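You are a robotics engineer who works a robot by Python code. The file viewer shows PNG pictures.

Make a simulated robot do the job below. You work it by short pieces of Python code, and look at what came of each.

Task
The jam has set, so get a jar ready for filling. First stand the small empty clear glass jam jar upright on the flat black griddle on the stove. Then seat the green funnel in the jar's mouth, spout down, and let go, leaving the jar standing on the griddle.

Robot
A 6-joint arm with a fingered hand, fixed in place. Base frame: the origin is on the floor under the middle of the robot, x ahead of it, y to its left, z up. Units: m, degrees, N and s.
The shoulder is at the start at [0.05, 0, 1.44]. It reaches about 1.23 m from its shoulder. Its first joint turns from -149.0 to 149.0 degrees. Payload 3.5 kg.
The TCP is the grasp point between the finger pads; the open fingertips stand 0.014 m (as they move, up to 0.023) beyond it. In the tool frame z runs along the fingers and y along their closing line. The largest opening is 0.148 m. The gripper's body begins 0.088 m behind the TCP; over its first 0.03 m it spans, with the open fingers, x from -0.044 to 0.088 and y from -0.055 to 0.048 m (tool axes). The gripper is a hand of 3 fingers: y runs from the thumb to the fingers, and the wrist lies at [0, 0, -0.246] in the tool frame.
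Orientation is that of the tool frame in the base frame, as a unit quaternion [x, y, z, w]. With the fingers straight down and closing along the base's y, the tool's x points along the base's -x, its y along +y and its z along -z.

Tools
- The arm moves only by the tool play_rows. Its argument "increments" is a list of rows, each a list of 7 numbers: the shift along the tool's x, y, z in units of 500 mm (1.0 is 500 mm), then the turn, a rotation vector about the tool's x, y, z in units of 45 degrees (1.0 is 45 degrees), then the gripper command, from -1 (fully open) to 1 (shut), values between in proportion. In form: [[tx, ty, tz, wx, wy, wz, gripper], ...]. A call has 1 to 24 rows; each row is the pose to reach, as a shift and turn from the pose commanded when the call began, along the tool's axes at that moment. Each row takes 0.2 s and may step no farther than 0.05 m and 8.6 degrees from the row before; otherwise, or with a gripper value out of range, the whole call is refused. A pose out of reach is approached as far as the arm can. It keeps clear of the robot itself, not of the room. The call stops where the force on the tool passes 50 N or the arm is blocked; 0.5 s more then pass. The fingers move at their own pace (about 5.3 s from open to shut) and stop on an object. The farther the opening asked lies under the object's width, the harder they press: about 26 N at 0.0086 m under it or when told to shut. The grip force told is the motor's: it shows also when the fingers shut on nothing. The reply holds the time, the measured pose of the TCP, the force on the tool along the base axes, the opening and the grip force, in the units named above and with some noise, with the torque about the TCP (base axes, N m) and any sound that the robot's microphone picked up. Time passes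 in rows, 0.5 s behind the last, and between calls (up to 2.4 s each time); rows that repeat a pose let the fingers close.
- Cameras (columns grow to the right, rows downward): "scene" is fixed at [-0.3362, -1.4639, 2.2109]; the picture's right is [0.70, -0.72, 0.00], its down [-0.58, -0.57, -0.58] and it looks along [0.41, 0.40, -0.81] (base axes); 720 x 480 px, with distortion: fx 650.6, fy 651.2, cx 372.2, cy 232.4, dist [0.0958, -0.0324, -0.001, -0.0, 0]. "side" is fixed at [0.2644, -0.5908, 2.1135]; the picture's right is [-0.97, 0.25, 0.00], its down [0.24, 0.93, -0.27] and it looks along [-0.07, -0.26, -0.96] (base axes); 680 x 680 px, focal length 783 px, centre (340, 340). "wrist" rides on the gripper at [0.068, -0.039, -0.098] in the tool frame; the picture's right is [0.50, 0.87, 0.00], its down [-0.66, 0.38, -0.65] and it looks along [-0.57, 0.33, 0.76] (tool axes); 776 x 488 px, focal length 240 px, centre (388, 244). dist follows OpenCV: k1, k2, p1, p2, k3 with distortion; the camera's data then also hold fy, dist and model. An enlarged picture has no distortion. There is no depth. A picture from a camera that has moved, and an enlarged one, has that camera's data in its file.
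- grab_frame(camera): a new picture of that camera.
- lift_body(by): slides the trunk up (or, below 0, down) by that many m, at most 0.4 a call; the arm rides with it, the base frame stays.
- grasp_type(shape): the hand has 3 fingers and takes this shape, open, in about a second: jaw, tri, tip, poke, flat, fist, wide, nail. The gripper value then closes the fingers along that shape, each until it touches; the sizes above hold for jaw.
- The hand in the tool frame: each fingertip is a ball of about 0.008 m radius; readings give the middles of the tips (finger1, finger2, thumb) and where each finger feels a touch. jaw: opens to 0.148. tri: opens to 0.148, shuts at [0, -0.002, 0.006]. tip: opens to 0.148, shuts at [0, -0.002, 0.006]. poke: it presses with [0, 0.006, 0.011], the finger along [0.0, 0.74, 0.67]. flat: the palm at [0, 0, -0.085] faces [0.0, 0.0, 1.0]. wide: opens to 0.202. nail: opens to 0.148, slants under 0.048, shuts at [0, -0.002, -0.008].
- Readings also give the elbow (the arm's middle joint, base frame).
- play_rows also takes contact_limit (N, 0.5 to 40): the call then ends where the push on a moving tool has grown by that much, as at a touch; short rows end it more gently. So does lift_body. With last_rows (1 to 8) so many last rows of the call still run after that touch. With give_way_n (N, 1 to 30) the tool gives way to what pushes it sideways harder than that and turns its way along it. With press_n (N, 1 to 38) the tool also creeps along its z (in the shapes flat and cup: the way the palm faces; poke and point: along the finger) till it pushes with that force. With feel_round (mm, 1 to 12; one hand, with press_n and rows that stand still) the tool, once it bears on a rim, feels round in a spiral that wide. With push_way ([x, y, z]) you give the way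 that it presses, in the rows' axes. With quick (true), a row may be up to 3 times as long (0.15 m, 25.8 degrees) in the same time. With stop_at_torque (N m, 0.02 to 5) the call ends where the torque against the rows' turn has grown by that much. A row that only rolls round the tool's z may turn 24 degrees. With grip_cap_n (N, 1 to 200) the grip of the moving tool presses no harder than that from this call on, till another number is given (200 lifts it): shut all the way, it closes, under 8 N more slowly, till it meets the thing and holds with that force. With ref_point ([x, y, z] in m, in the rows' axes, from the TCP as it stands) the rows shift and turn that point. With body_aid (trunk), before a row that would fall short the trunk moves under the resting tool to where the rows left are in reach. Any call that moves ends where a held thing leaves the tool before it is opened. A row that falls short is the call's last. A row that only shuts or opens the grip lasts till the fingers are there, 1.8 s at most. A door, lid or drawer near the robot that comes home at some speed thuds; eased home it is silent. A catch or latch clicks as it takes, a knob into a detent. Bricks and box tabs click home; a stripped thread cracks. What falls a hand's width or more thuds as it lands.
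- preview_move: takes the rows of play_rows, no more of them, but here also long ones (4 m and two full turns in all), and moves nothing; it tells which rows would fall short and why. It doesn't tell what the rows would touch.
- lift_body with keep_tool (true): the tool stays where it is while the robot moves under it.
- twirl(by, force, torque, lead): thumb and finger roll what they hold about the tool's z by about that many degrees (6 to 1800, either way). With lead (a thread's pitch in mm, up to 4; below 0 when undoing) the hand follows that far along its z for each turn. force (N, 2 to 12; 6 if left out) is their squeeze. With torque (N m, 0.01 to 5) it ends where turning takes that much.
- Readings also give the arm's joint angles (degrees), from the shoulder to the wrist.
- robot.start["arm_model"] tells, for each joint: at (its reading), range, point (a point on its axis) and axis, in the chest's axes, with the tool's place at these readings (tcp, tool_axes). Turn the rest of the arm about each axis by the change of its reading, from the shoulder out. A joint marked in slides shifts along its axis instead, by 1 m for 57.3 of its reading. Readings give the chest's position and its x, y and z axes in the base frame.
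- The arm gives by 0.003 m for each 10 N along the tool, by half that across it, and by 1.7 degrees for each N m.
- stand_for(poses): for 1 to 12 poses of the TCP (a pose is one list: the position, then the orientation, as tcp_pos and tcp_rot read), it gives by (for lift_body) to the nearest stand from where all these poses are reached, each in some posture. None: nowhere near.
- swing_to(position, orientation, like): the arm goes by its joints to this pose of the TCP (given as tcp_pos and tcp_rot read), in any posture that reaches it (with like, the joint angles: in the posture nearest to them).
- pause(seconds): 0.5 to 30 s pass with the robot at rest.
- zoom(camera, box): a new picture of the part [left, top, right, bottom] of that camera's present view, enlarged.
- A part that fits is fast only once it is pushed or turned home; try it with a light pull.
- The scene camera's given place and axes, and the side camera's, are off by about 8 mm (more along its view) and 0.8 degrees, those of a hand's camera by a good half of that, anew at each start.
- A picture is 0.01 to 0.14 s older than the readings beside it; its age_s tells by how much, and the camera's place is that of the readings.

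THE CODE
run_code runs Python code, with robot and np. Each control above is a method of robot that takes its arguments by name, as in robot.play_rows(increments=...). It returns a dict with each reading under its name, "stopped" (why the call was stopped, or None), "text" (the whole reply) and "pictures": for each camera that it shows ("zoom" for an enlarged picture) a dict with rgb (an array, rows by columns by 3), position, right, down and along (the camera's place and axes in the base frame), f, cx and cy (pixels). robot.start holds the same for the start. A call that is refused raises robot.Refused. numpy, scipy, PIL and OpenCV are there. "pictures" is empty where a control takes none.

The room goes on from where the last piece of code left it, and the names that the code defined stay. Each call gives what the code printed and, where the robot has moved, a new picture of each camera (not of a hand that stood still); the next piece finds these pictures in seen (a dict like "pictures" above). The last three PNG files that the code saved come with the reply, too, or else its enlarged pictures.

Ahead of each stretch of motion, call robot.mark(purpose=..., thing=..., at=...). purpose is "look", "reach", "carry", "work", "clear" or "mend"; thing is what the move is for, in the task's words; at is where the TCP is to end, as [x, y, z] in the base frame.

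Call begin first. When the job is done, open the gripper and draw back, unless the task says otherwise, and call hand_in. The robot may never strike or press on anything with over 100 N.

Request:
begin()

```text
The code runs in /workdir/runs/start0.
t: 0.0
tcp_pos: [-0.0583, -0.5842, 1.1944]
tcp_rot: [0.0, 1.0, 0.0, 0.0]
ft_force: [-0.6, -0.1, 0.1]
ft_torque: [-0.01, 0.02, 0.01]
grip_width: 0.1476
grip_force: 0.0
shape: jaw
fingertips: [[0.0711, 0.041, 0.0066], [-0.0708, 0.0408, 0.0063], [0.0008, -0.0819, 0.0061]]
joint angles: [100.5, 0.0, 4.4, 4.4, 0.0, -90.0, 169.5]
elbow: [-0.0398, -0.4841, 1.439]
trunk travel left (down, up): [-0.955, 0.015]
chest position: [0.0002, 0.0006, 1.4396]
chest axes: [[1.0, 0.0002, 0.0001], [-0.0002, 1.0, 0.0], [-0.0001, 0.0, 1.0]]
at 0 s; pictures: scene, wrist, side
```

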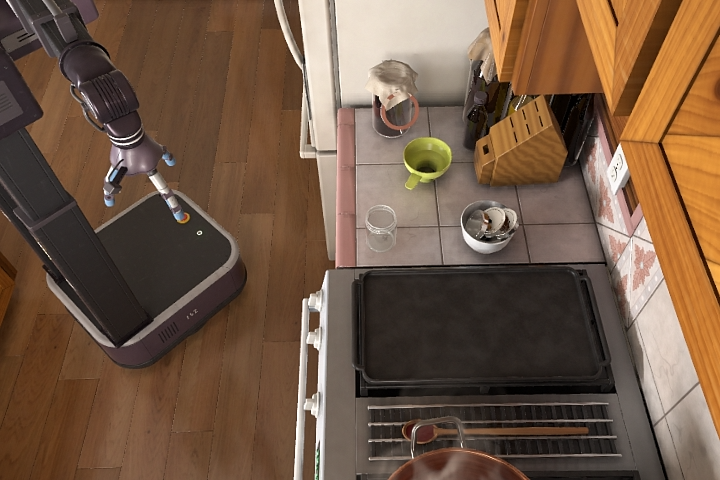

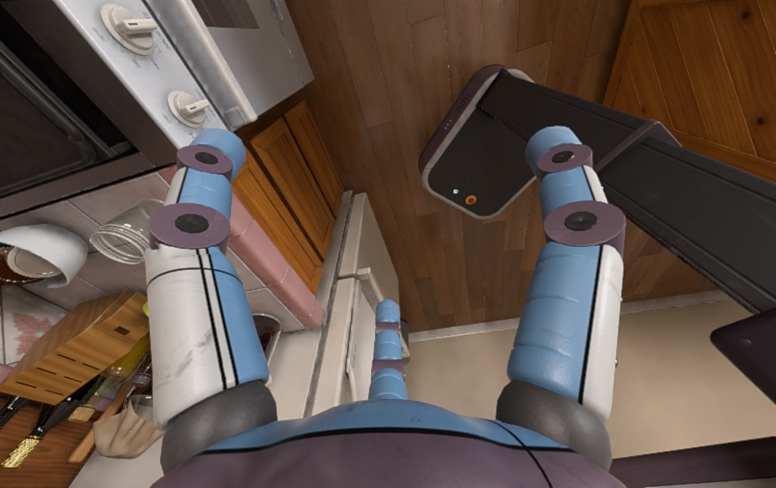

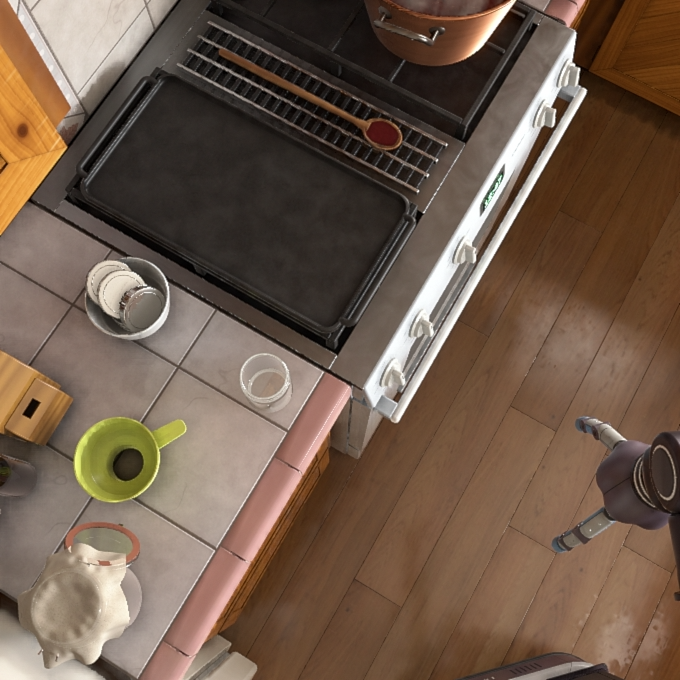

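```python
import numpy as np, json
from PIL import Image
print({k:v for k,v in robot.start.items() if k not in('pictures',)})
for k,p in robot.start['pictures'].items():
    print(k,{a:b for a,b in p.items() if a!='rgb'})
Z={}
Z['side_jar']=robot.zoom(camera='side',box=[210,325,324,439])['pictures']['zoom']
Z['side_fun']=robot.zoom(camera='side',box=[60,390,200,530])['pictures']['zoom']
Z['sc']=robot.zoom(camera='scene',box=[330,125,540,265])['pictures']['zoom']
for k,p in Z.items():
    print(k,p['rgb'].shape,{a:b for a,b in p.items() if a!='rgb'})
```

```text
{'stopped': None, 'text': 't: 0.0\ntcp_pos: [-0.0583, -0.5842, 1.1944]\ntcp_rot: [0.0, 1.0, 0.0, 0.0]\nft_force: [-0.6, -0.1, 0.1]\nft_torque: [-0.01, 0.02, 0.01]\ngrip_width: 0.1476\ngrip_force: 0.0\nshape: jaw\nfingertips: [[0.0711, 0.041, 0.0066], [-0.0708, 0.0408, 0.0063], [0.0008, -0.0819, 0.0061]]\njoint angles: [100.5, 0.0, 4.4, 4.4, 0.0, -90.0, 169.5]\nelbow: [-0.0398, -0.4841, 1.439]\ntrunk travel left (down, up): [-0.955, 0.015]\nchest position: [0.0002, 0.0006, 1.4396]\nchest axes: [[1.0, 0.0002, 0.0001], [-0.0002, 1.0, 0.0], [-0.0001, 0.0, 1.0]]', 't': 0.0, 'tcp_pos': [-0.0583, -0.5842, 1.1944], 'tcp_rot': [0.0, 1.0, 0.0, 0.0], 'ft_force': [-0.6, -0.1, 0.1], 'ft_torque': [-0.01, 0.02, 0.01], 'grip_width': 0.1476, 'grip_force': 0.0, 'shape': 'jaw', 'fingertips': [[0.0711, 0.041, 0.0066], [-0.0708, 0.0408, 0.0063], [0.0008, -0.0819, 0.0061]], 'joint angles': [100.5, 0.0, 4.4, 4.4, 0.0, -90.0, 169.5], 'elbow': [-0.0398, -0.4841, 1.439], 'trunk travel left (down, up)': [-0.955, 0.015], 'chest position': [0.0002, 0.0006, 1.4396], 'chest axes': [[1.0, 0.0002, 0.0001], [-0.0002, 1.0, 0.0], [-0.0001, 0.0, 1.0]], 'arm_model': {'at': [100.47, 0.0, 4.4, 4.4, 0.0, -90.0, 169.52], 'range': [[-147.0, 147.0], [0.0,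 0.0], [0.0, 16.0], [0.0, 16.0], [-164.0, 164.0], [-115.0, 115.0], [-172.0, 172.0]], 'point': [[0.0501, 0.0001, -0.1099], [0.0501, 0.0001, 0.0001], [-0.022, -0.3901, 0.0001], [-0.0396, -0.4852, 0.0001], [-0.0396, -0.4852, 0.0001], [-0.0578, -0.5836, 0.0001], [-0.0578, -0.5836, -0.0649]], 'axis': [[-0.0001, 0.0, -1.0], [0.0, 0.0, 0.0], [-0.1817, -0.9834, 0.0001], [-0.1817, -0.9834, 0.0001], [-0.1817, -0.9834, 0.0001], [-0.9833, 0.1817, 0.0001], [-0.0001, 0.0, -1.0]], 'slides': [False, False, True, True, False, False, False], 'tcp': [-0.0578, -0.5836, -0.2456], 'tool_axes': [[-1.0, -0.0002, 0.0001], [-0.0002, 1.0, 0.0], [-0.0001, 0.0, -1.0]]}}
scene {'position': array([-0.3362, -1.4639,  2.2109]), 'right': array([ 0.6986, -0.7155,  0.    ]), 'down': array([-0.5832, -0.5693, -0.5795]), 'along': array([ 0.4146,  0.4048, -0.815 ]), 'f': 650.6, 'cx': 372.2, 'cy': 232.4, 'fy': 651.2, 'dist': array([ 0.0958, -0.0324, -0.001 , -0.    ,  0.    ]), 'model': 'radial', 'age_s': 0.045}
wrist {'position': array([-0.1261, -0.622 ,  1.292 ]), 'right': array([-5.010e-01,  8.654e-01,  6.000e-04]), 'down': array([0.6555, 0.379 , 0.6533]), 'along': array([ 0.5652,  0.3277, -0.7571]), 'f': 240.1, 'cx': 388.0, 'cy': 244.0, 'age_s': 0.023}
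side {'position': array([ 0.2644, -0.5908,  2.1135]), 'right': array([-0.9689,  0.2476,  0.    ]), 'down': array([ 0.2387,  0.9337, -0.2668]), 'along': array([-0.0661, -0.2585, -0.9638]), 'f': 782.6, 'cx': 340.0, 'cy': 340.0, 'age_s': 0.037}
side_jar (680, 680, 3) {'position': array([ 0.2644, -0.5908,  2.1135]), 'right': array([-0.9689,  0.2476,  0.    ]), 'down': array([ 0.2387,  0.9337, -0.2668]), 'along': array([-0.0661, -0.2585, -0.9638]), 'f': 4668.4, 'cx': 775.4, 'cy': 89.5, 'age_s': 0.037}
side_fun (680, 680, 3) {'position': array([ 0.2644, -0.5908,  2.1135]), 'right': array([-0.9689,  0.2476,  0.    ]), 'down': array([ 0.2387,  0.9337, -0.2668]), 'along': array([-0.0661, -0.2585, -0.9638]), 'f': 3801.4, 'cx': 1360.0, 'cy': -242.9, 'age_s': 0.037}
sc (482, 720, 3) {'position': array([-0.3362, -1.4639,  2.2109]), 'right': array([ 0.6986, -0.7155,  0.    ]), 'down': array([-0.5832, -0.5693, -0.5795]), 'along': array([ 0.4146,  0.4048, -0.815 ]), 'f': 2242.1, 'cx': 145.3, 'cy': 369.1, 'age_s': 0.045}
at 0 s; pictures: 002_zoom.png, 003_zoom.png, 004_zoom.png
```

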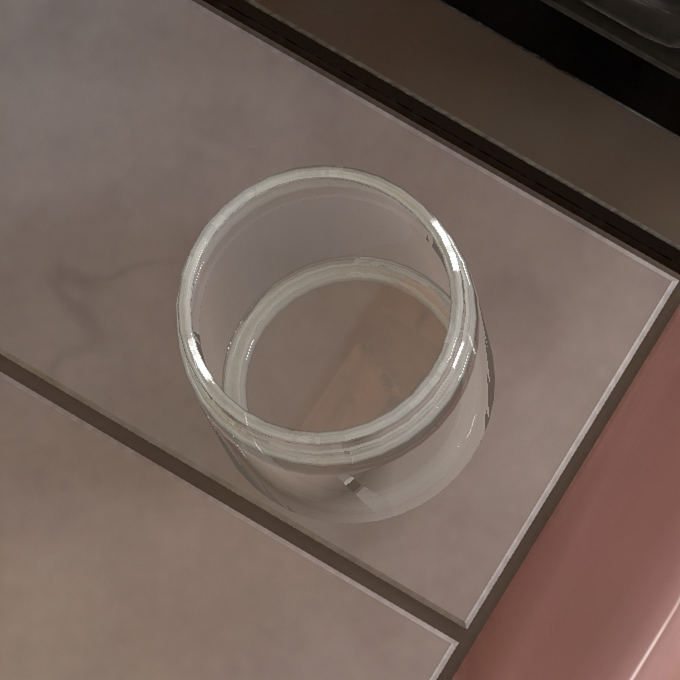

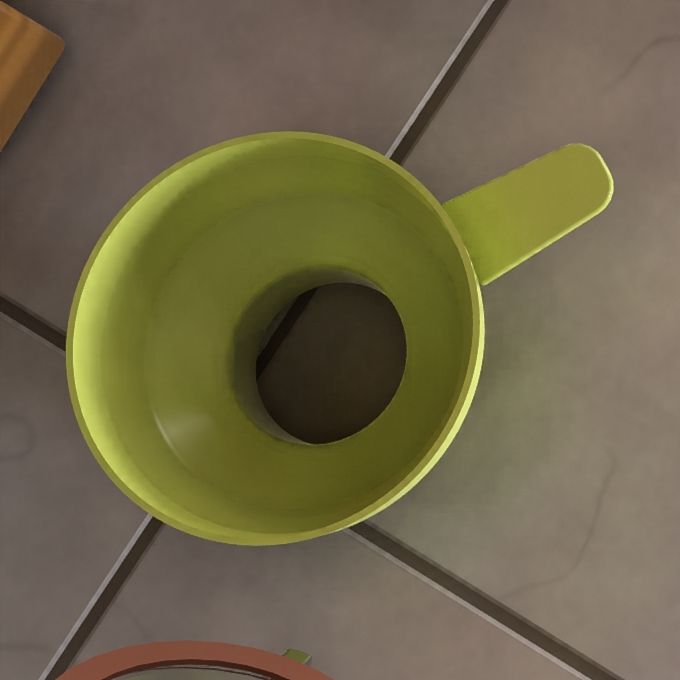

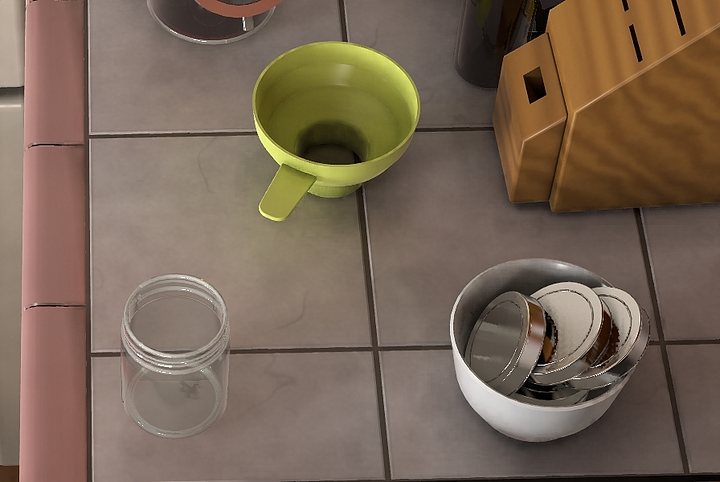

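```python
Z['sc_jar']=robot.zoom(camera='scene',box=[322,190,442,270])['pictures']['zoom']
Z['sc_fun']=robot.zoom(camera='scene',box=[367,122,487,202])['pictures']['zoom']
Z['wr_jar']=robot.zoom(camera='wrist',box=[40,170,280,321])['pictures']['zoom']
for k,p in Z.items():
    print(k,p['rgb'].shape,{a:b for a,b in p.items() if a!='rgb'})
```

```text
side_jar (680, 680, 3) {'position': array([ 0.2644, -0.5908,  2.1135]), 'right': array([-0.9689,  0.2476,  0.    ]), 'down': array([ 0.2387,  0.9337, -0.2668]), 'along': array([-0.0661, -0.2585, -0.9638]), 'f': 4668.4, 'cx': 775.4, 'cy': 89.5, 'age_s': 0.037}
side_fun (680, 680, 3) {'position': array([ 0.2644, -0.5908,  2.1135]), 'right': array([-0.9689,  0.2476,  0.    ]), 'down': array([ 0.2387,  0.9337, -0.2668]), 'along': array([-0.0661, -0.2585, -0.9638]), 'f': 3801.4, 'cx': 1360.0, 'cy': -242.9, 'age_s': 0.037}
sc (482, 720, 3) {'position': array([-0.3362, -1.4639,  2.2109]), 'right': array([ 0.6986, -0.7155,  0.    ]), 'down': array([-0.5832, -0.5693, -0.5795]), 'along': array([ 0.4146,  0.4048, -0.815 ]), 'f': 2242.1, 'cx': 145.3, 'cy': 369.1, 'age_s': 0.045}
sc_jar (482, 720, 3) {'position': array([-0.3362, -1.4639,  2.2109]), 'right': array([ 0.6986, -0.7155,  0.    ]), 'down': array([-0.5832, -0.5693, -0.5795]), 'along': array([ 0.4146,  0.4048, -0.815 ]), 'f': 3908.4, 'cx': 301.2, 'cy': 255.3, 'age_s': 0.045}
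sc_fun (482, 720, 3) {'position': array([-0.3362, -1.4639,  2.2109]), 'right': array([ 0.6986, -0.7155,  0.    ]), 'down': array([-0.5832, -0.5693, -0.5795]), 'along': array([ 0.4146,  0.4048, -0.815 ]), 'f': 3916.4, 'cx': 31.0, 'cy': 663.0, 'age_s': 0.045}
wr_jar (488, 776, 3) {'position': array([-0.1261, -0.622 ,  1.292 ]), 'right': array([-5.010e-01,  8.654e-01,  6.000e-04]), 'down': array([0.6555, 0.379 , 0.6533]), 'along': array([ 0.5652,  0.3277, -0.7571]), 'f': 775.9, 'cx': 1124.8, 'cy': 239.2, 'age_s': 0.023}
at 0 s; pictures: 005_zoom.png, 006_zoom.png, 007_zoom.png
```

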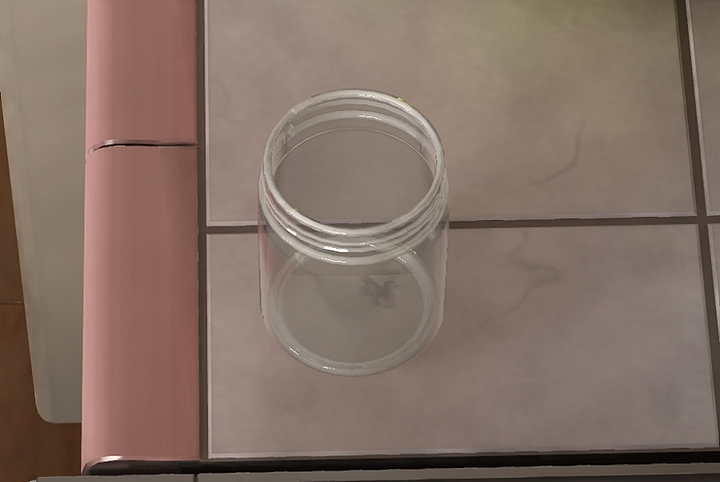

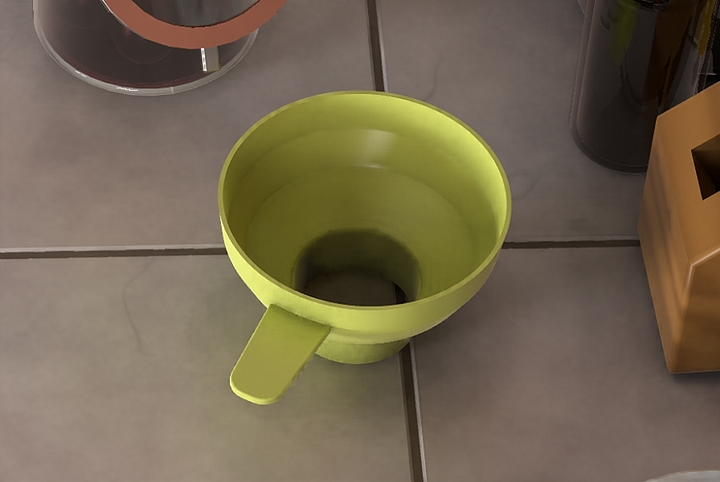

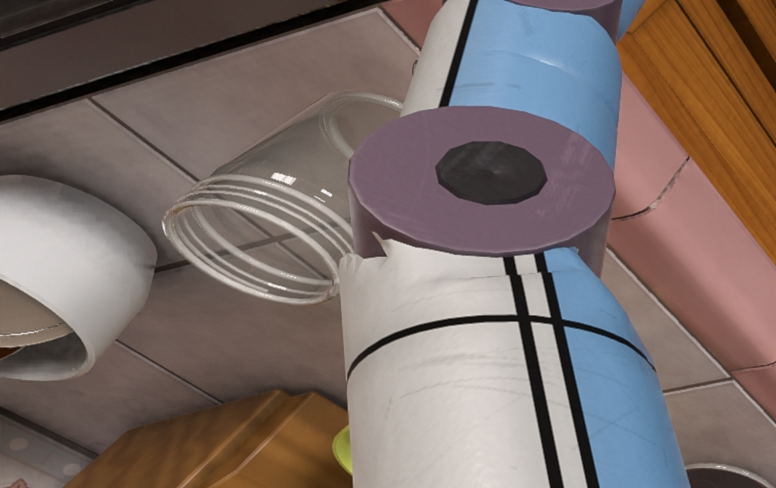

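```python
Z['sc_hand']=robot.zoom(camera='scene',box=[70,135,220,235])['pictures']['zoom']
Z['side_hand']=robot.zoom(camera='side',box=[520,400,680,560])['pictures']['zoom']
Z['side_tiles']=robot.zoom(camera='side',box=[50,270,370,590])['pictures']['zoom']
import cv2
def ray(p,u,v):
    if 'dist' in p:
        K=np.array([[p['f'],0,p['cx']],[0,p['fy'],p['cy']],[0,0,1]])
        x,y=cv2.undistortPoints(np.array([[[u,v]]],float),K,p['dist'])[0,0]
    else:
        x,y=(u-p['cx'])/p['f'],(v-p['cy'])/p['f']
    d=p['along']+x*p['right']+y*p['down']
    return np.array(p['position']),d/np.linalg.norm(d)
def tri(rs):
    A=np.zeros((3,3));b=np.zeros(3)
    for o,d in rs:
        M=np.eye(3)-np.outer(d,d);A+=M;b+=M@o
    X=np.linalg.solve(A,b)
    return X,[np.linalg.norm(np.cross(X-o,d)) for o,d in rs]
def onz(p,u,v,z):
    o,d=ray(p,u,v);return o+d*(z-o[2])/d[2]
np.set_printoptions(precision=4,suppress=True)
print('A',tri([ray(Z['side_jar'],466,637),ray(Z['sc_jar'],202,229)]))
print('B',tri([ray(Z['side_jar'],677,281),ray(Z['sc_jar'],209,458)]))
print('B3',tri([ray(Z['side_jar'],677,281),ray(Z['sc_jar'],209,458),ray(Z['wr_jar'],380,9)]))
print('jar top',tri([ray(Z['side_jar'],322,305),ray(Z['sc_jar'],354,162)]))
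print('jar top3',tri([ray(Z['side_jar'],322,305),ray(Z['sc_jar'],354,162),ray(Z['wr_jar'],252,252)]))
print('fun top',tri([ray(Z['side_fun'],273,338),ray(Z['sc_fun'],365,200)]))
```

```text
A (array([ 0.2965, -0.7885,  0.9284]), [np.float64(0.0011911785701761335), np.float64(0.0011911785701762669)])
B (array([ 0.222 , -0.8665,  0.9254]), [np.float64(0.0016346948587988178), np.float64(0.0016346948587986348)])
B3 (array([ 0.2205, -0.8669,  0.915 ]), [np.float64(0.0010903468509367439), np.float64(0.007386609452676031), np.float64(0.007045859505421174)])
jar top (array([ 0.3095, -0.8587,  1.0264]), [np.float64(0.002002343030486174), np.float64(0.0020023430304862426)])
jar top3 (array([ 0.309 , -0.86  ,  1.0152]), [np.float64(0.0006927728765822889), np.float64(0.00840085343651573), np.float64(0.007885589860179351)])
fun top (array([ 0.5398, -0.7983,  1.0037]), [np.float64(0.0023093149464557226), np.float64(0.0023093149464556897)])
at 0 s; pictures: 008_zoom.png, 009_zoom.png, 010_zoom.png
```

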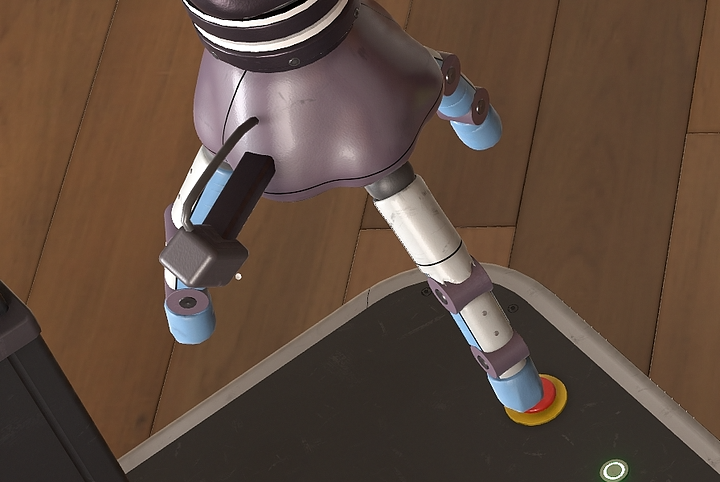

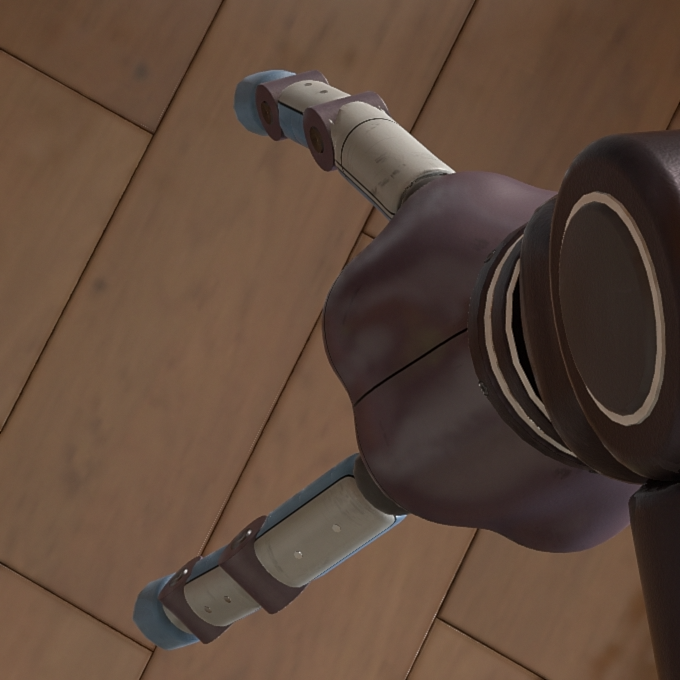

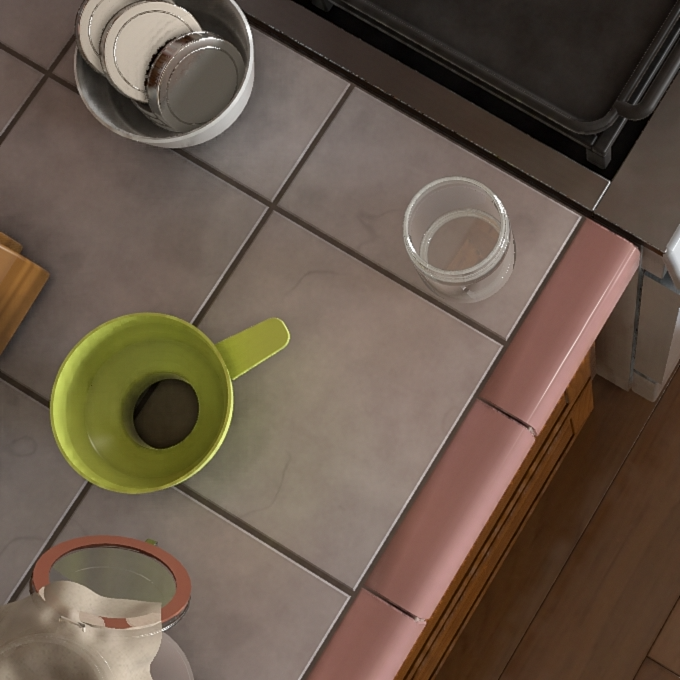

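```python
from scipy.spatial.transform import Rotation as Rot
from scipy.optimize import least_squares
def proj(p,X,c=None):
    X=np.atleast_2d(X)
    R=np.array([p['right'],p['down'],p['along']]);o=np.array(p['position'],float)
    Y=(X-o)@R.T
    if c is not None:
        Y=Rot.from_rotvec(c[3:6]).apply(Y-c[:3])
    x=Y[:,0]/Y[:,2];y=Y[:,1]/Y[:,2]
    if 'dist' in p:
        k1,k2,p1,p2,k3=p['dist'];r2=x*x+y*y;s=1+k1*r2+k2*r2*r2+k3*r2**3
        x,y=x*s+2*p1*x*y+p2*(r2+2*x*x),y*s+p1*(r2+2*y*y)+2*p2*x*y
    return np.stack([p['f']*x+p['cx'],p.get('fy',p['f'])*y+p['cy']],1)
S=robot.start
R0=Rot.from_quat(S['tcp_rot']);tips=R0.apply(S['fingertips'])+S['tcp_pos']
print(tips)
for k in['sc_hand','side_hand']:print(k,proj(Z[k],tips))
print(proj(S['pictures']['wrist'],tips))
Z['wr2']=robot.zoom(camera='wrist',box=[200,230,400,356])['pictures']['zoom']
Z['sc_grid']=robot.zoom(camera='scene',box=[290,220,620,440])['pictures']['zoom']
Z['side_grid']=robot.zoom(camera='side',box=[50,40,470,460])['pictures']['zoom']
```

```text
[[-0.1294 -0.5432  1.1878]
 [ 0.0125 -0.5434  1.1881]
 [-0.0591 -0.6661  1.1883]]
sc_hand [[189.5574 342.0279]
 [476.3257 153.7461]
 [509.494  411.2311]]
side_hand [[679.2    469.8593]
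 [184.2924 602.3455]
 [286.4613  99.237 ]]
[[550.9133 149.751 ]
 [386.055  313.3195]
 [218.8849 148.4986]]
at 0 s; pictures: 011_zoom.png, 012_zoom.png, 013_zoom.png
```

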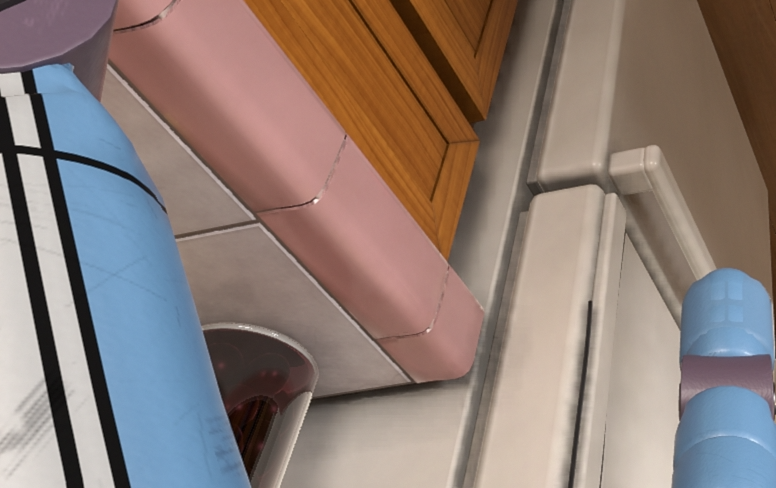

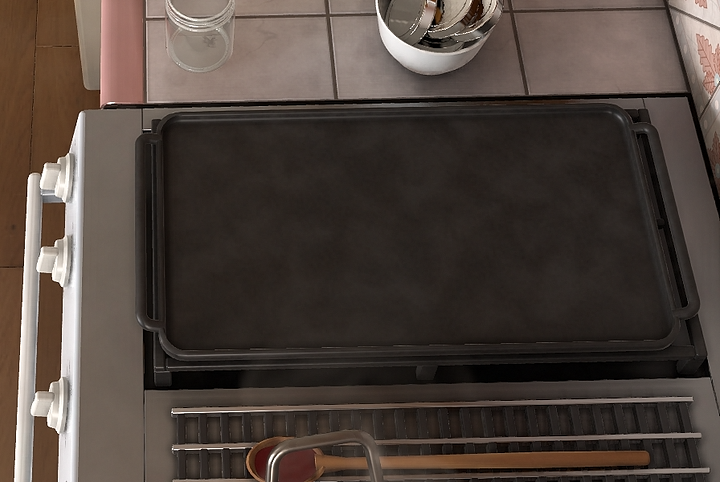

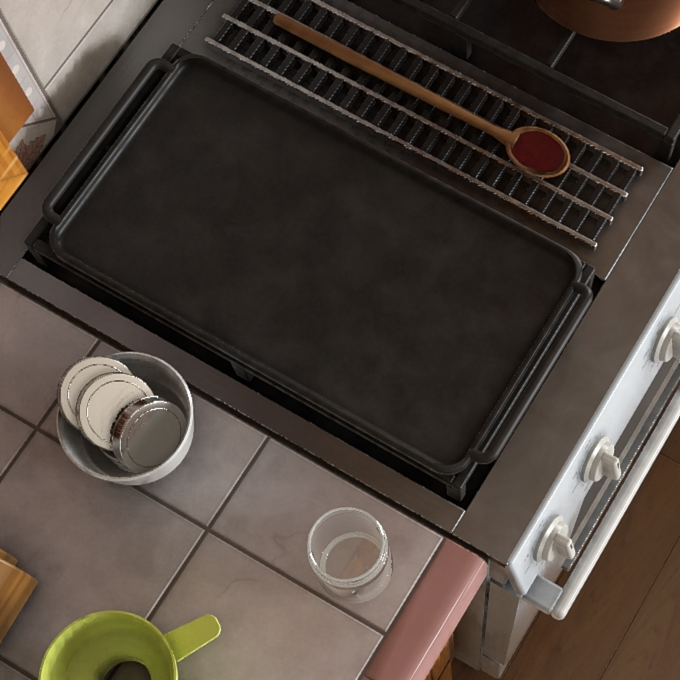

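```python
Z['wrist0']=S['pictures']['wrist'];Z['sc0']=S['pictures']['scene'];Z['side0']=S['pictures']['side']
def cam(k): return 0 if k.startswith('sc') else (1 if k.startswith('side') else 2)
obs={
'A':[('side_jar',466,637),('sc_jar',202,229)],
'B':[('side_jar',677,281),('sc_jar',209,458),('wr_jar',380,9)],
'C':[('side_tiles',272,206),('sc',376,348)],
'D':[('side_tiles',354,593),('sc',87,136),('wr2',259,221)],
'E':[('side_tiles',352,86),('sc_grid',336,99),('wr_jar',89,97)],
'F':[('side_tiles',49,74),('sc',661,343)],
'g1':[('side_grid',596,246),('sc_grid',172,411)],
'g2':[('side_grid',206,39),('sc_grid',693,399)],
'g3':[('side_grid',612,221),('sc_grid',172,447)],
'g4':[('side_grid',223,16),('sc_grid',701,435)],
'spoon':[('side_grid',275,19),('sc_grid',649,458)],
'p1':[('side_tiles',366,589),('sc',85,144),('wr2',257,212)],
}
plane=['A','B','C','D','E','F']
known=[('sc_hand',tips[0],191,325,5),('sc_hand',tips[1],483,133,5),('sc_hand',tips[2],521,393,5),
('side_hand',tips[1],160,616,6),('side_hand',tips[2],260,101,6),
('wrist0',tips[0],553,148,3),('wrist0',tips[1],388,312,2),('wrist0',tips[2],219,150,3)]
def BA(obs,known,plane):
    names=list(obs)
    X0=np.array([tri([ray(Z[k],u,v) for k,u,v in obs[n]])[0] for n in names])
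    def res(x):
        C=x[:18].reshape(3,6);zc=x[18];X=x[19:].reshape(-1,3);r=[]
        for i in range(3):
            s=1 if i<2 else .55
            r+=list(C[i,:3]/(np.array([.005,.005,.009])*s))+list(C[i,3:]/(np.radians(.5)*s))
        for n,P in zip(names,X):
            for k,u,v in obs[n]:
                sig=max(1.2,Z[k]['f']*0.0005)
                r+=list((proj(Z[k],P,C[cam(k)])[0]-[u,v])/sig)
            if n in plane:r.append((P[2]-zc)/0.001)
        for k,P,u,v,s in known:r+=list((proj(Z[k],P,C[cam(k)])[0]-[u,v])/s)
        return np.array(r)
    sol=least_squares(res,np.r_[np.zeros(18),.92,X0.ravel()],x_scale=0.01)
    cov=np.linalg.inv(sol.jac.T@sol.jac)
    C=sol.x[:18].reshape(3,6)
    print('cost',sol.cost,'zc',sol.x[18],np.sqrt(cov[18,18]));print(C[:,:3],np.degrees(C[:,3:]))
    for i,n in enumerate(names):print(n,sol.x[19+3*i:22+3*i],np.sqrt(np.diag(cov))[19+3*i:22+3*i])
    return C,sol.x[18]
C,zc=BA(obs,known,plane)
def cor(p,c):
    R=np.array([p['right'],p['down'],p['along']])
    q=dict(p);q['position']=np.array(p['position'])+R.T@c[:3]
    R2=Rot.from_rotvec(c[3:]).as_matrix()@R
    q['right'],q['down'],q['along']=R2
    return q
def P(k):return cor(Z[k],C[cam(k)])
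def fitcirc(pts,x0,z=None):
    def res(x):
        zz=x[2] if z is None else z
        return [np.linalg.norm(onz(P(k),u,v,zz)[:2]-x[:2])-x[3] for k,L in pts.items() for u,v in L]+[0 if z is None else x[2]-z]
    s=least_squares(res,x0);return s.x,np.abs(s.fun).max()
jar_rim={'side_jar':[(322,166),(178,310),(215,213),(310,444),(466,300),(434,218),(210,395),(420,400)],'sc_jar':[(354,89),(264,163),(445,163),(354,236),(290,110),(420,112)]}
print('jar rim',fitcirc(jar_rim,[.31,-.86,1.02,.035]))
jr3=dict(jar_rim);jr3['wr_jar']=[(163,222),(200,199),(300,305),(230,288),(275,219)]
print('jar rim3',fitcirc(jr3,[.31,-.86,1.02,.035]))
print('jar base',fitcirc({'side_jar':[(350,523),(494,390),(440,495),(265,495)],'sc_jar':[(354,377),(300,362),(410,360),(265,320),(443,320)]},[.31,-.86,.92,.035],zc+.003))
fun_rim={'side_fun':[(285,131),(66,360),(255,546),(480,320),(440,204),(150,515),(345,526),(130,203)],'sc_fun':[(365,91),(218,200),(511,200),(365,310),(260,120),(468,122),(280,289)]}
print('fun rim',fitcirc(fun_rim,[.54,-.8,1.0,.06]))
print('spout in',fitcirc({'side_fun':[(340,283),(407,350),(322,443),(256,375),(385,295),(380,420)]},[.54,-.8,1.0,.03],zc))
print('spout out',fitcirc({'sc_fun':[(358,364),(320,356),(400,351)]},[.54,-.8,1.0,.03],zc))
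print('handle tip',tri([ray(P('side_fun'),604,163),ray(P('sc_fun'),247,399)]))
print('handle root',tri([ray(P('side_fun'),446,203),ray(P('sc_fun'),331,327)]),tri([ray(P('side_fun'),484,284),ray(P('sc_fun'),271,305)]))
for a,b in[((461,468),(165,118)),((578,260),(168,351)),((181,59),(673,341)),((54,250),(625,111))]:
    print('griddle',tri([ray(P('side_grid'),*a),ray(P('sc_grid'),*b)]))
```

```text
cost 12.946378755170905 zc 0.9139019540209814 0.0029322026689507902
[[-0.0028 -0.0013  0.008 ]
 [ 0.004  -0.0011  0.0035]
 [-0.0005  0.     -0.0008]] [[ 0.566   0.1351 -0.5107]
 [-0.0082 -0.1493 -0.0098]
 [ 0.1655 -0.0227 -0.0419]]
A [ 0.2882 -0.7898  0.9142] [0.0023 0.0018 0.003 ]
B [ 0.2131 -0.8674  0.9138] [0.0021 0.0018 0.0028]
C [ 0.4321 -0.9324  0.914 ] [0.0032 0.0025 0.003 ]
D [ 0.4306 -0.6466  0.9138] [0.003  0.0019 0.003 ]
E [ 0.3553 -1.0093  0.9138] [0.0029 0.0027 0.0031]
F [ 0.5748 -1.0749  0.9138] [0.0041 0.0034 0.0031]
g1 [-0.0129 -1.1238  0.9257] [0.0022 0.0028 0.0038]
g2 [ 0.3265 -1.4615  0.9263] [0.0039 0.0048 0.0042]
g3 [-0.0367 -1.147   0.9253] [0.0023 0.0029 0.0038]
g4 [ 0.303  -1.4852  0.9258] [0.0039 0.0049 0.0043]
spoon [ 0.2495 -1.463   0.9323] [0.0037 0.0047 0.0042]
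p1 [ 0.4234 -0.6491  0.9125] [0.003  0.0019 0.0032]
jar rim (array([ 0.3012, -0.8607,  1.0145,  0.0343]), np.float64(0.0007538647395864059))
jar rim3 (array([ 0.3013, -0.8606,  1.0146,  0.0344]), np.float64(0.0010944571978932088))
jar base (array([ 0.3021, -0.8597,  0.9169,  0.0355]), np.float64(0.001455704385110751))
fun rim (array([ 0.5332, -0.8005,  0.9877,  0.0606]), np.float64(0.0011235739057085803))
spout in (array([ 0.5347, -0.8019,  0.9139,  0.0245]), np.float64(0.0011063925071103757))
spout out (array([ 0.5335, -0.7999,  0.9139,  0.0286]), np.float64(1.6197231542114388e-09))
handle tip (array([ 0.4307, -0.8294,  0.9731]), [np.float64(0.0006258483441703076), np.float64(0.0006258483441704885)])
handle root (array([ 0.4797, -0.8295,  0.9751]), [np.float64(0.0005304313837800928), np.float64(0.0005304313837798793)]) (array([ 0.4733, -0.803 ,  0.9729]), [np.float64(0.00017184958457306675), np.float64(0.00017184958457303423)])
griddle (array([ 0.1852, -0.9177,  0.9704]), [np.float64(0.003638852118122804), np.float64(0.0036388521181228996)])
griddle (array([ 0.0162, -1.0939,  0.9668]), [np.float64(0.001749488650549135), np.float64(0.0017494886505491265)])
griddle (array([ 0.3511, -1.42  ,  0.9545]), [np.float64(0.004179490396969689), np.float64(0.0041794903969694175)])
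griddle (array([ 0.5221, -1.2438,  0.9529]), [np.float64(0.0039007445976119506), np.float64(0.003900744597611388)])
at 0 s; pictures: none, as the robot has not moved
```

```python
Z['sc_gc']=robot.zoom(camera='scene',box=[320,255,530,395])['pictures']['zoom']
Z['side_gc']=robot.zoom(camera='side',box=[240,180,430,370])['pictures']['zoom']
Z['sc_back']=robot.zoom(camera='scene',box=[340,20,610,200])['pictures']['zoom']
SH=np.array([0.05,0.0])
def ori(psi,tilt=0,az=0):
    # psi: yaw from the start; fingers lean by tilt toward azimuth az
    a=np.radians(az);ax=np.array([np.sin(a),-np.cos(a),0])
    return Rot.from_rotvec(ax*np.radians(tilt))*Rot.from_euler('z',psi,degrees=True)*Rot.from_quat([0,1,0,0])
print(ori(0,10,0).apply([0,0,1]))
def row(p0,R0,p,R,g):
    return list(R0.inv().apply(np.array(p)-p0)/.5)+list(np.degrees((R0.inv()*R).as_rotvec())/45)+[g]
p0=np.array(S['tcp_pos'])
print(robot.preview_move(increments=[row(p0,R0,[.30,-.86,1.19],ori(60),-1),row(p0,R0,[.30,-.86,1.08],ori(60),-1),row(p0,R0,[.30,-.86,.98],ori(60),-1)])['text'])
for y,t in[(-0.98,0),(-1.0,0),(-1.02,7),(-1.02,9),(-1.02,12),(-1.04,12),(-1.04,15)]:
    print(y,t,robot.preview_move(increments=[row(p0,R0,[.30,-.86,1.19],ori(60),-1),row(p0,R0,[.185,y,1.19],ori(60,t,277.5),-1)])['text'])
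```

```text
[ 0.1736  0.     -0.9848]
would fall short: row 1, 2, 3 (row 1: the arm can't take that pose from this posture; short by 0.26 m and 35.0 degrees; no clear posture reaches the last pose from here; with body_aid the robot looks for a place from which the rows are in reach)
fingertips at the last pose, as now bent (base frame): [[0.229, -0.9, 0.974], [0.3, -0.777, 0.974], [0.372, -0.9, 0.974]]
-0.98 0 would fall short: row 1, 2 (row 1: the arm can't take that pose from this posture; short by 0.26 m and 35.0 degrees; no clear posture reaches the last pose from here; with body_aid the robot looks for a place from which the rows are in reach)
fingertips at the last pose, as now bent (base frame): [[0.115, -1.02, 1.184], [0.185, -0.897, 1.184], [0.257, -1.02, 1.184]]
-1.0 0 would fall short: row 1, 2 (row 1: the arm can't take that pose from this posture; short by 0.26 m and 35.0 degrees; no clear posture reaches the last pose from here; with body_aid the robot looks for a place from which the rows are in reach)
fingertips at the last pose, as now bent (base frame): [[0.115, -1.04, 1.184], [0.185, -0.917, 1.184], [0.257, -1.04, 1.184]]
-1.02 7 would fall short: row 1, 2 (row 1: the arm can't take that pose from this posture; short by 0.26 m and 35.0 degrees; no clear posture reaches the last pose from here; with body_aid the robot looks for a place from which the rows are in reach)
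fingertips at the last pose, as now bent (base frame): [[0.115, -1.061, 1.187], [0.186, -0.939, 1.174], [0.257, -1.061, 1.19]]
-1.02 9 would fall short: row 1, 2 (row 1: the arm can't take that pose from this posture; short by 0.26 m and 35.0 degrees; no clear posture reaches the last pose from here; with body_aid the robot looks for a place from which the rows are in reach)
fingertips at the last pose, as now bent (base frame): [[0.115, -1.061, 1.188], [0.186, -0.939, 1.171], [0.257, -1.061, 1.191]]
-1.02 12 would fall short: row 1, 2 (row 1: the arm can't take that pose from this posture; short by 0.26 m and 35.0 degrees; no clear posture reaches the last pose from here; with body_aid the robot looks for a place from which the rows are in reach)
fingertips at the last pose, as now bent (base frame): [[0.115, -1.061, 1.19], [0.186, -0.94, 1.167], [0.257, -1.061, 1.194]]
-1.04 12 would fall short: row 1, 2 (row 1: the arm can't take that pose from this posture; short by 0.26 m and 35.0 degrees; no clear posture reaches the last pose from here; with body_aid the robot looks for a place from which the rows are in reach)
fingertips at the last pose, as now bent (base frame): [[0.115, -1.081, 1.19], [0.186, -0.96, 1.167], [0.257, -1.081, 1.194]]
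-1.04 15 would fall short: row 1, 2 (row 1: the arm can't take that pose from this posture; short by 0.26 m and 35.0 degrees; no clear posture reaches the last pose from here; with body_aid the robot looks for a place from which the rows are in reach)
fingertips at the last pose, as now bent (base frame): [[0.115, -1.081, 1.192], [0.186, -0.962, 1.163], [0.257, -1.08, 1.197]]
at 0 s; pictures: scene, wrist, side, 014_zoom.png, 015_zoom.png, 016_zoom.png
```

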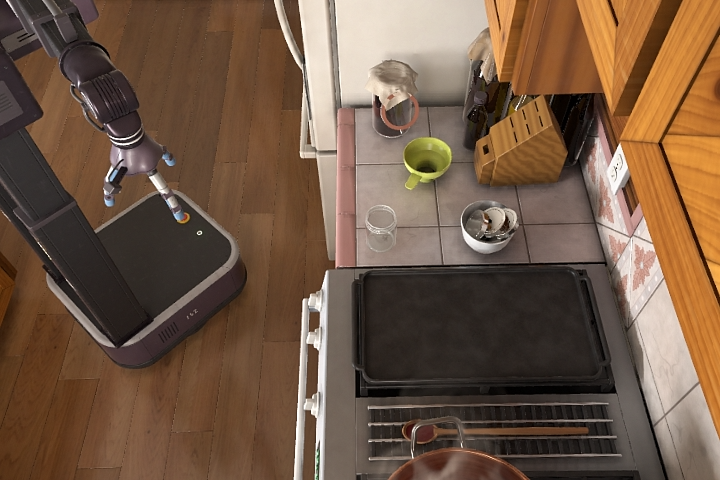

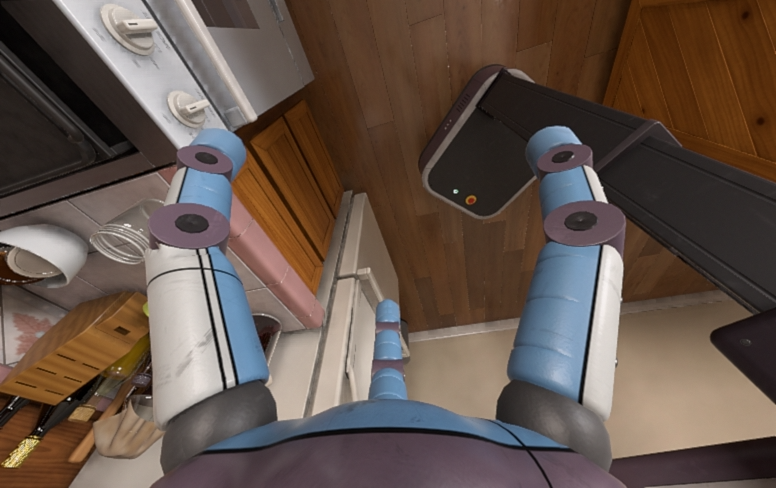

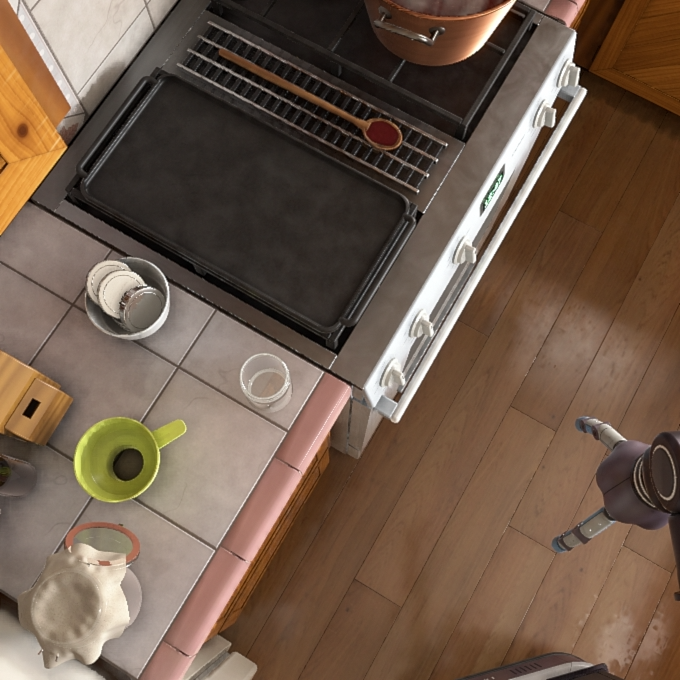

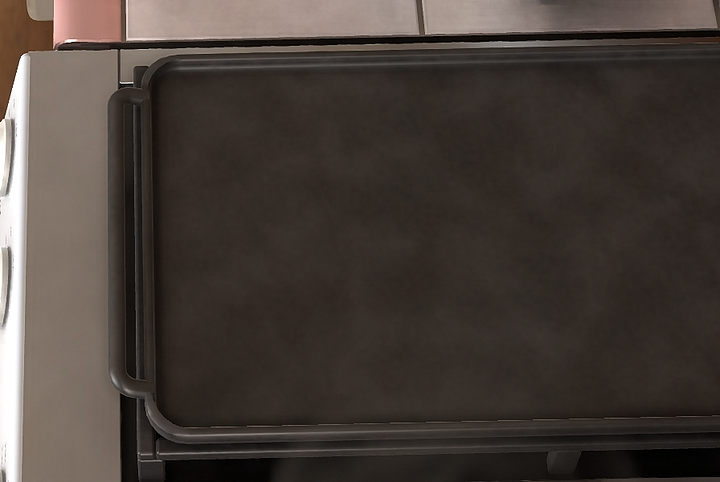

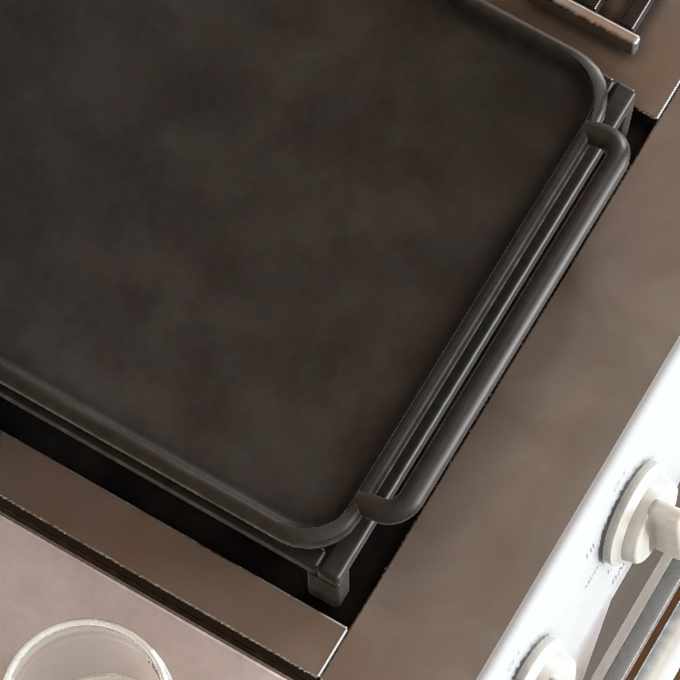

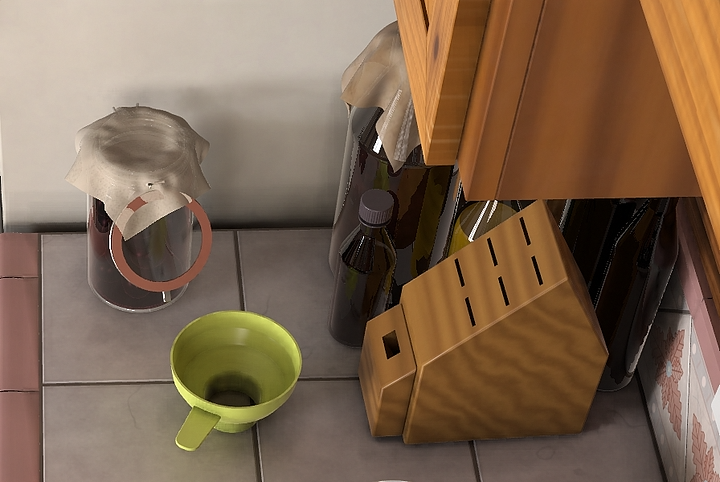

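```python
def pv(L,**k):
    t=robot.preview_move(increments=[row(p0,R0,p,R,-1) for p,R in L],**k)['text'];print(t.split('\n')[0]);
z=p0[2]
pv([([.30,-.86,z],ori(60))])
pv([(p0+[0,0,-.02],ori(0))])
pv([(p0+[0,0,-.05],ori(0))])
pv([(p0+[0,0,-.2],ori(0))])
pv([(p0+[0,0,.01],ori(0))])
pv([(p0,ori(60))])
pv([(p0+[-.055,-.3,0],ori(0))])
pv([([.30,-.86,1.22],ori(60,25,286))])
for p,R in[([.30,-.86,.98],ori(60)),([.30,-.86,.98],ori(60,10,286)),([.30,-.86,.98],ori(60,30,286)),([.185,-1.02,1.02],ori(60,10,277)),([.185,-.98,1.02],ori(60,0,277))]:
    print(robot.stand_for(poses=[list(p)+list(R.as_quat())])['text'])
```

```text
every row is in reach
would fall short: row 1 (row 1: the arm can't take that pose from this posture; short by 0.02 m and 0.0 degrees; no clear posture reaches the last pose from here; with body_aid the robot looks for a place from which the rows are in reach)
would fall short: row 1 (row 1: the arm can't take that pose from this posture; short by 0.049 m and 0.0 degrees; the last pose is in reach with the trunk moved by -0.05 m; with body_aid the robot looks for a place from which the rows are in reach)
would fall short: row 1 (row 1: the arm can't take that pose from this posture; short by 0.199 m and 0.0 degrees; the last pose is in reach with the trunk moved by -0.2 m; with body_aid the robot looks for a place from which the rows are in reach)
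would fall short: row 1 (row 1: the arm can't take that pose from this posture; short by 0.01 m and 0.0 degrees; no clear posture reaches the last pose from here; with body_aid the robot looks for a place from which the rows are in reach)
every row is in reach
every row is in reach
would fall short: row 1 (row 1: the arm can't take that pose from this posture; short by 0.419 m and 60.0 degrees; no clear posture reaches the last pose from here; with body_aid the robot looks for a place from which the rows are in reach)
by: None
by: None
by: None
by: None
by: None
at 0 s; pictures: scene, wrist, side
```

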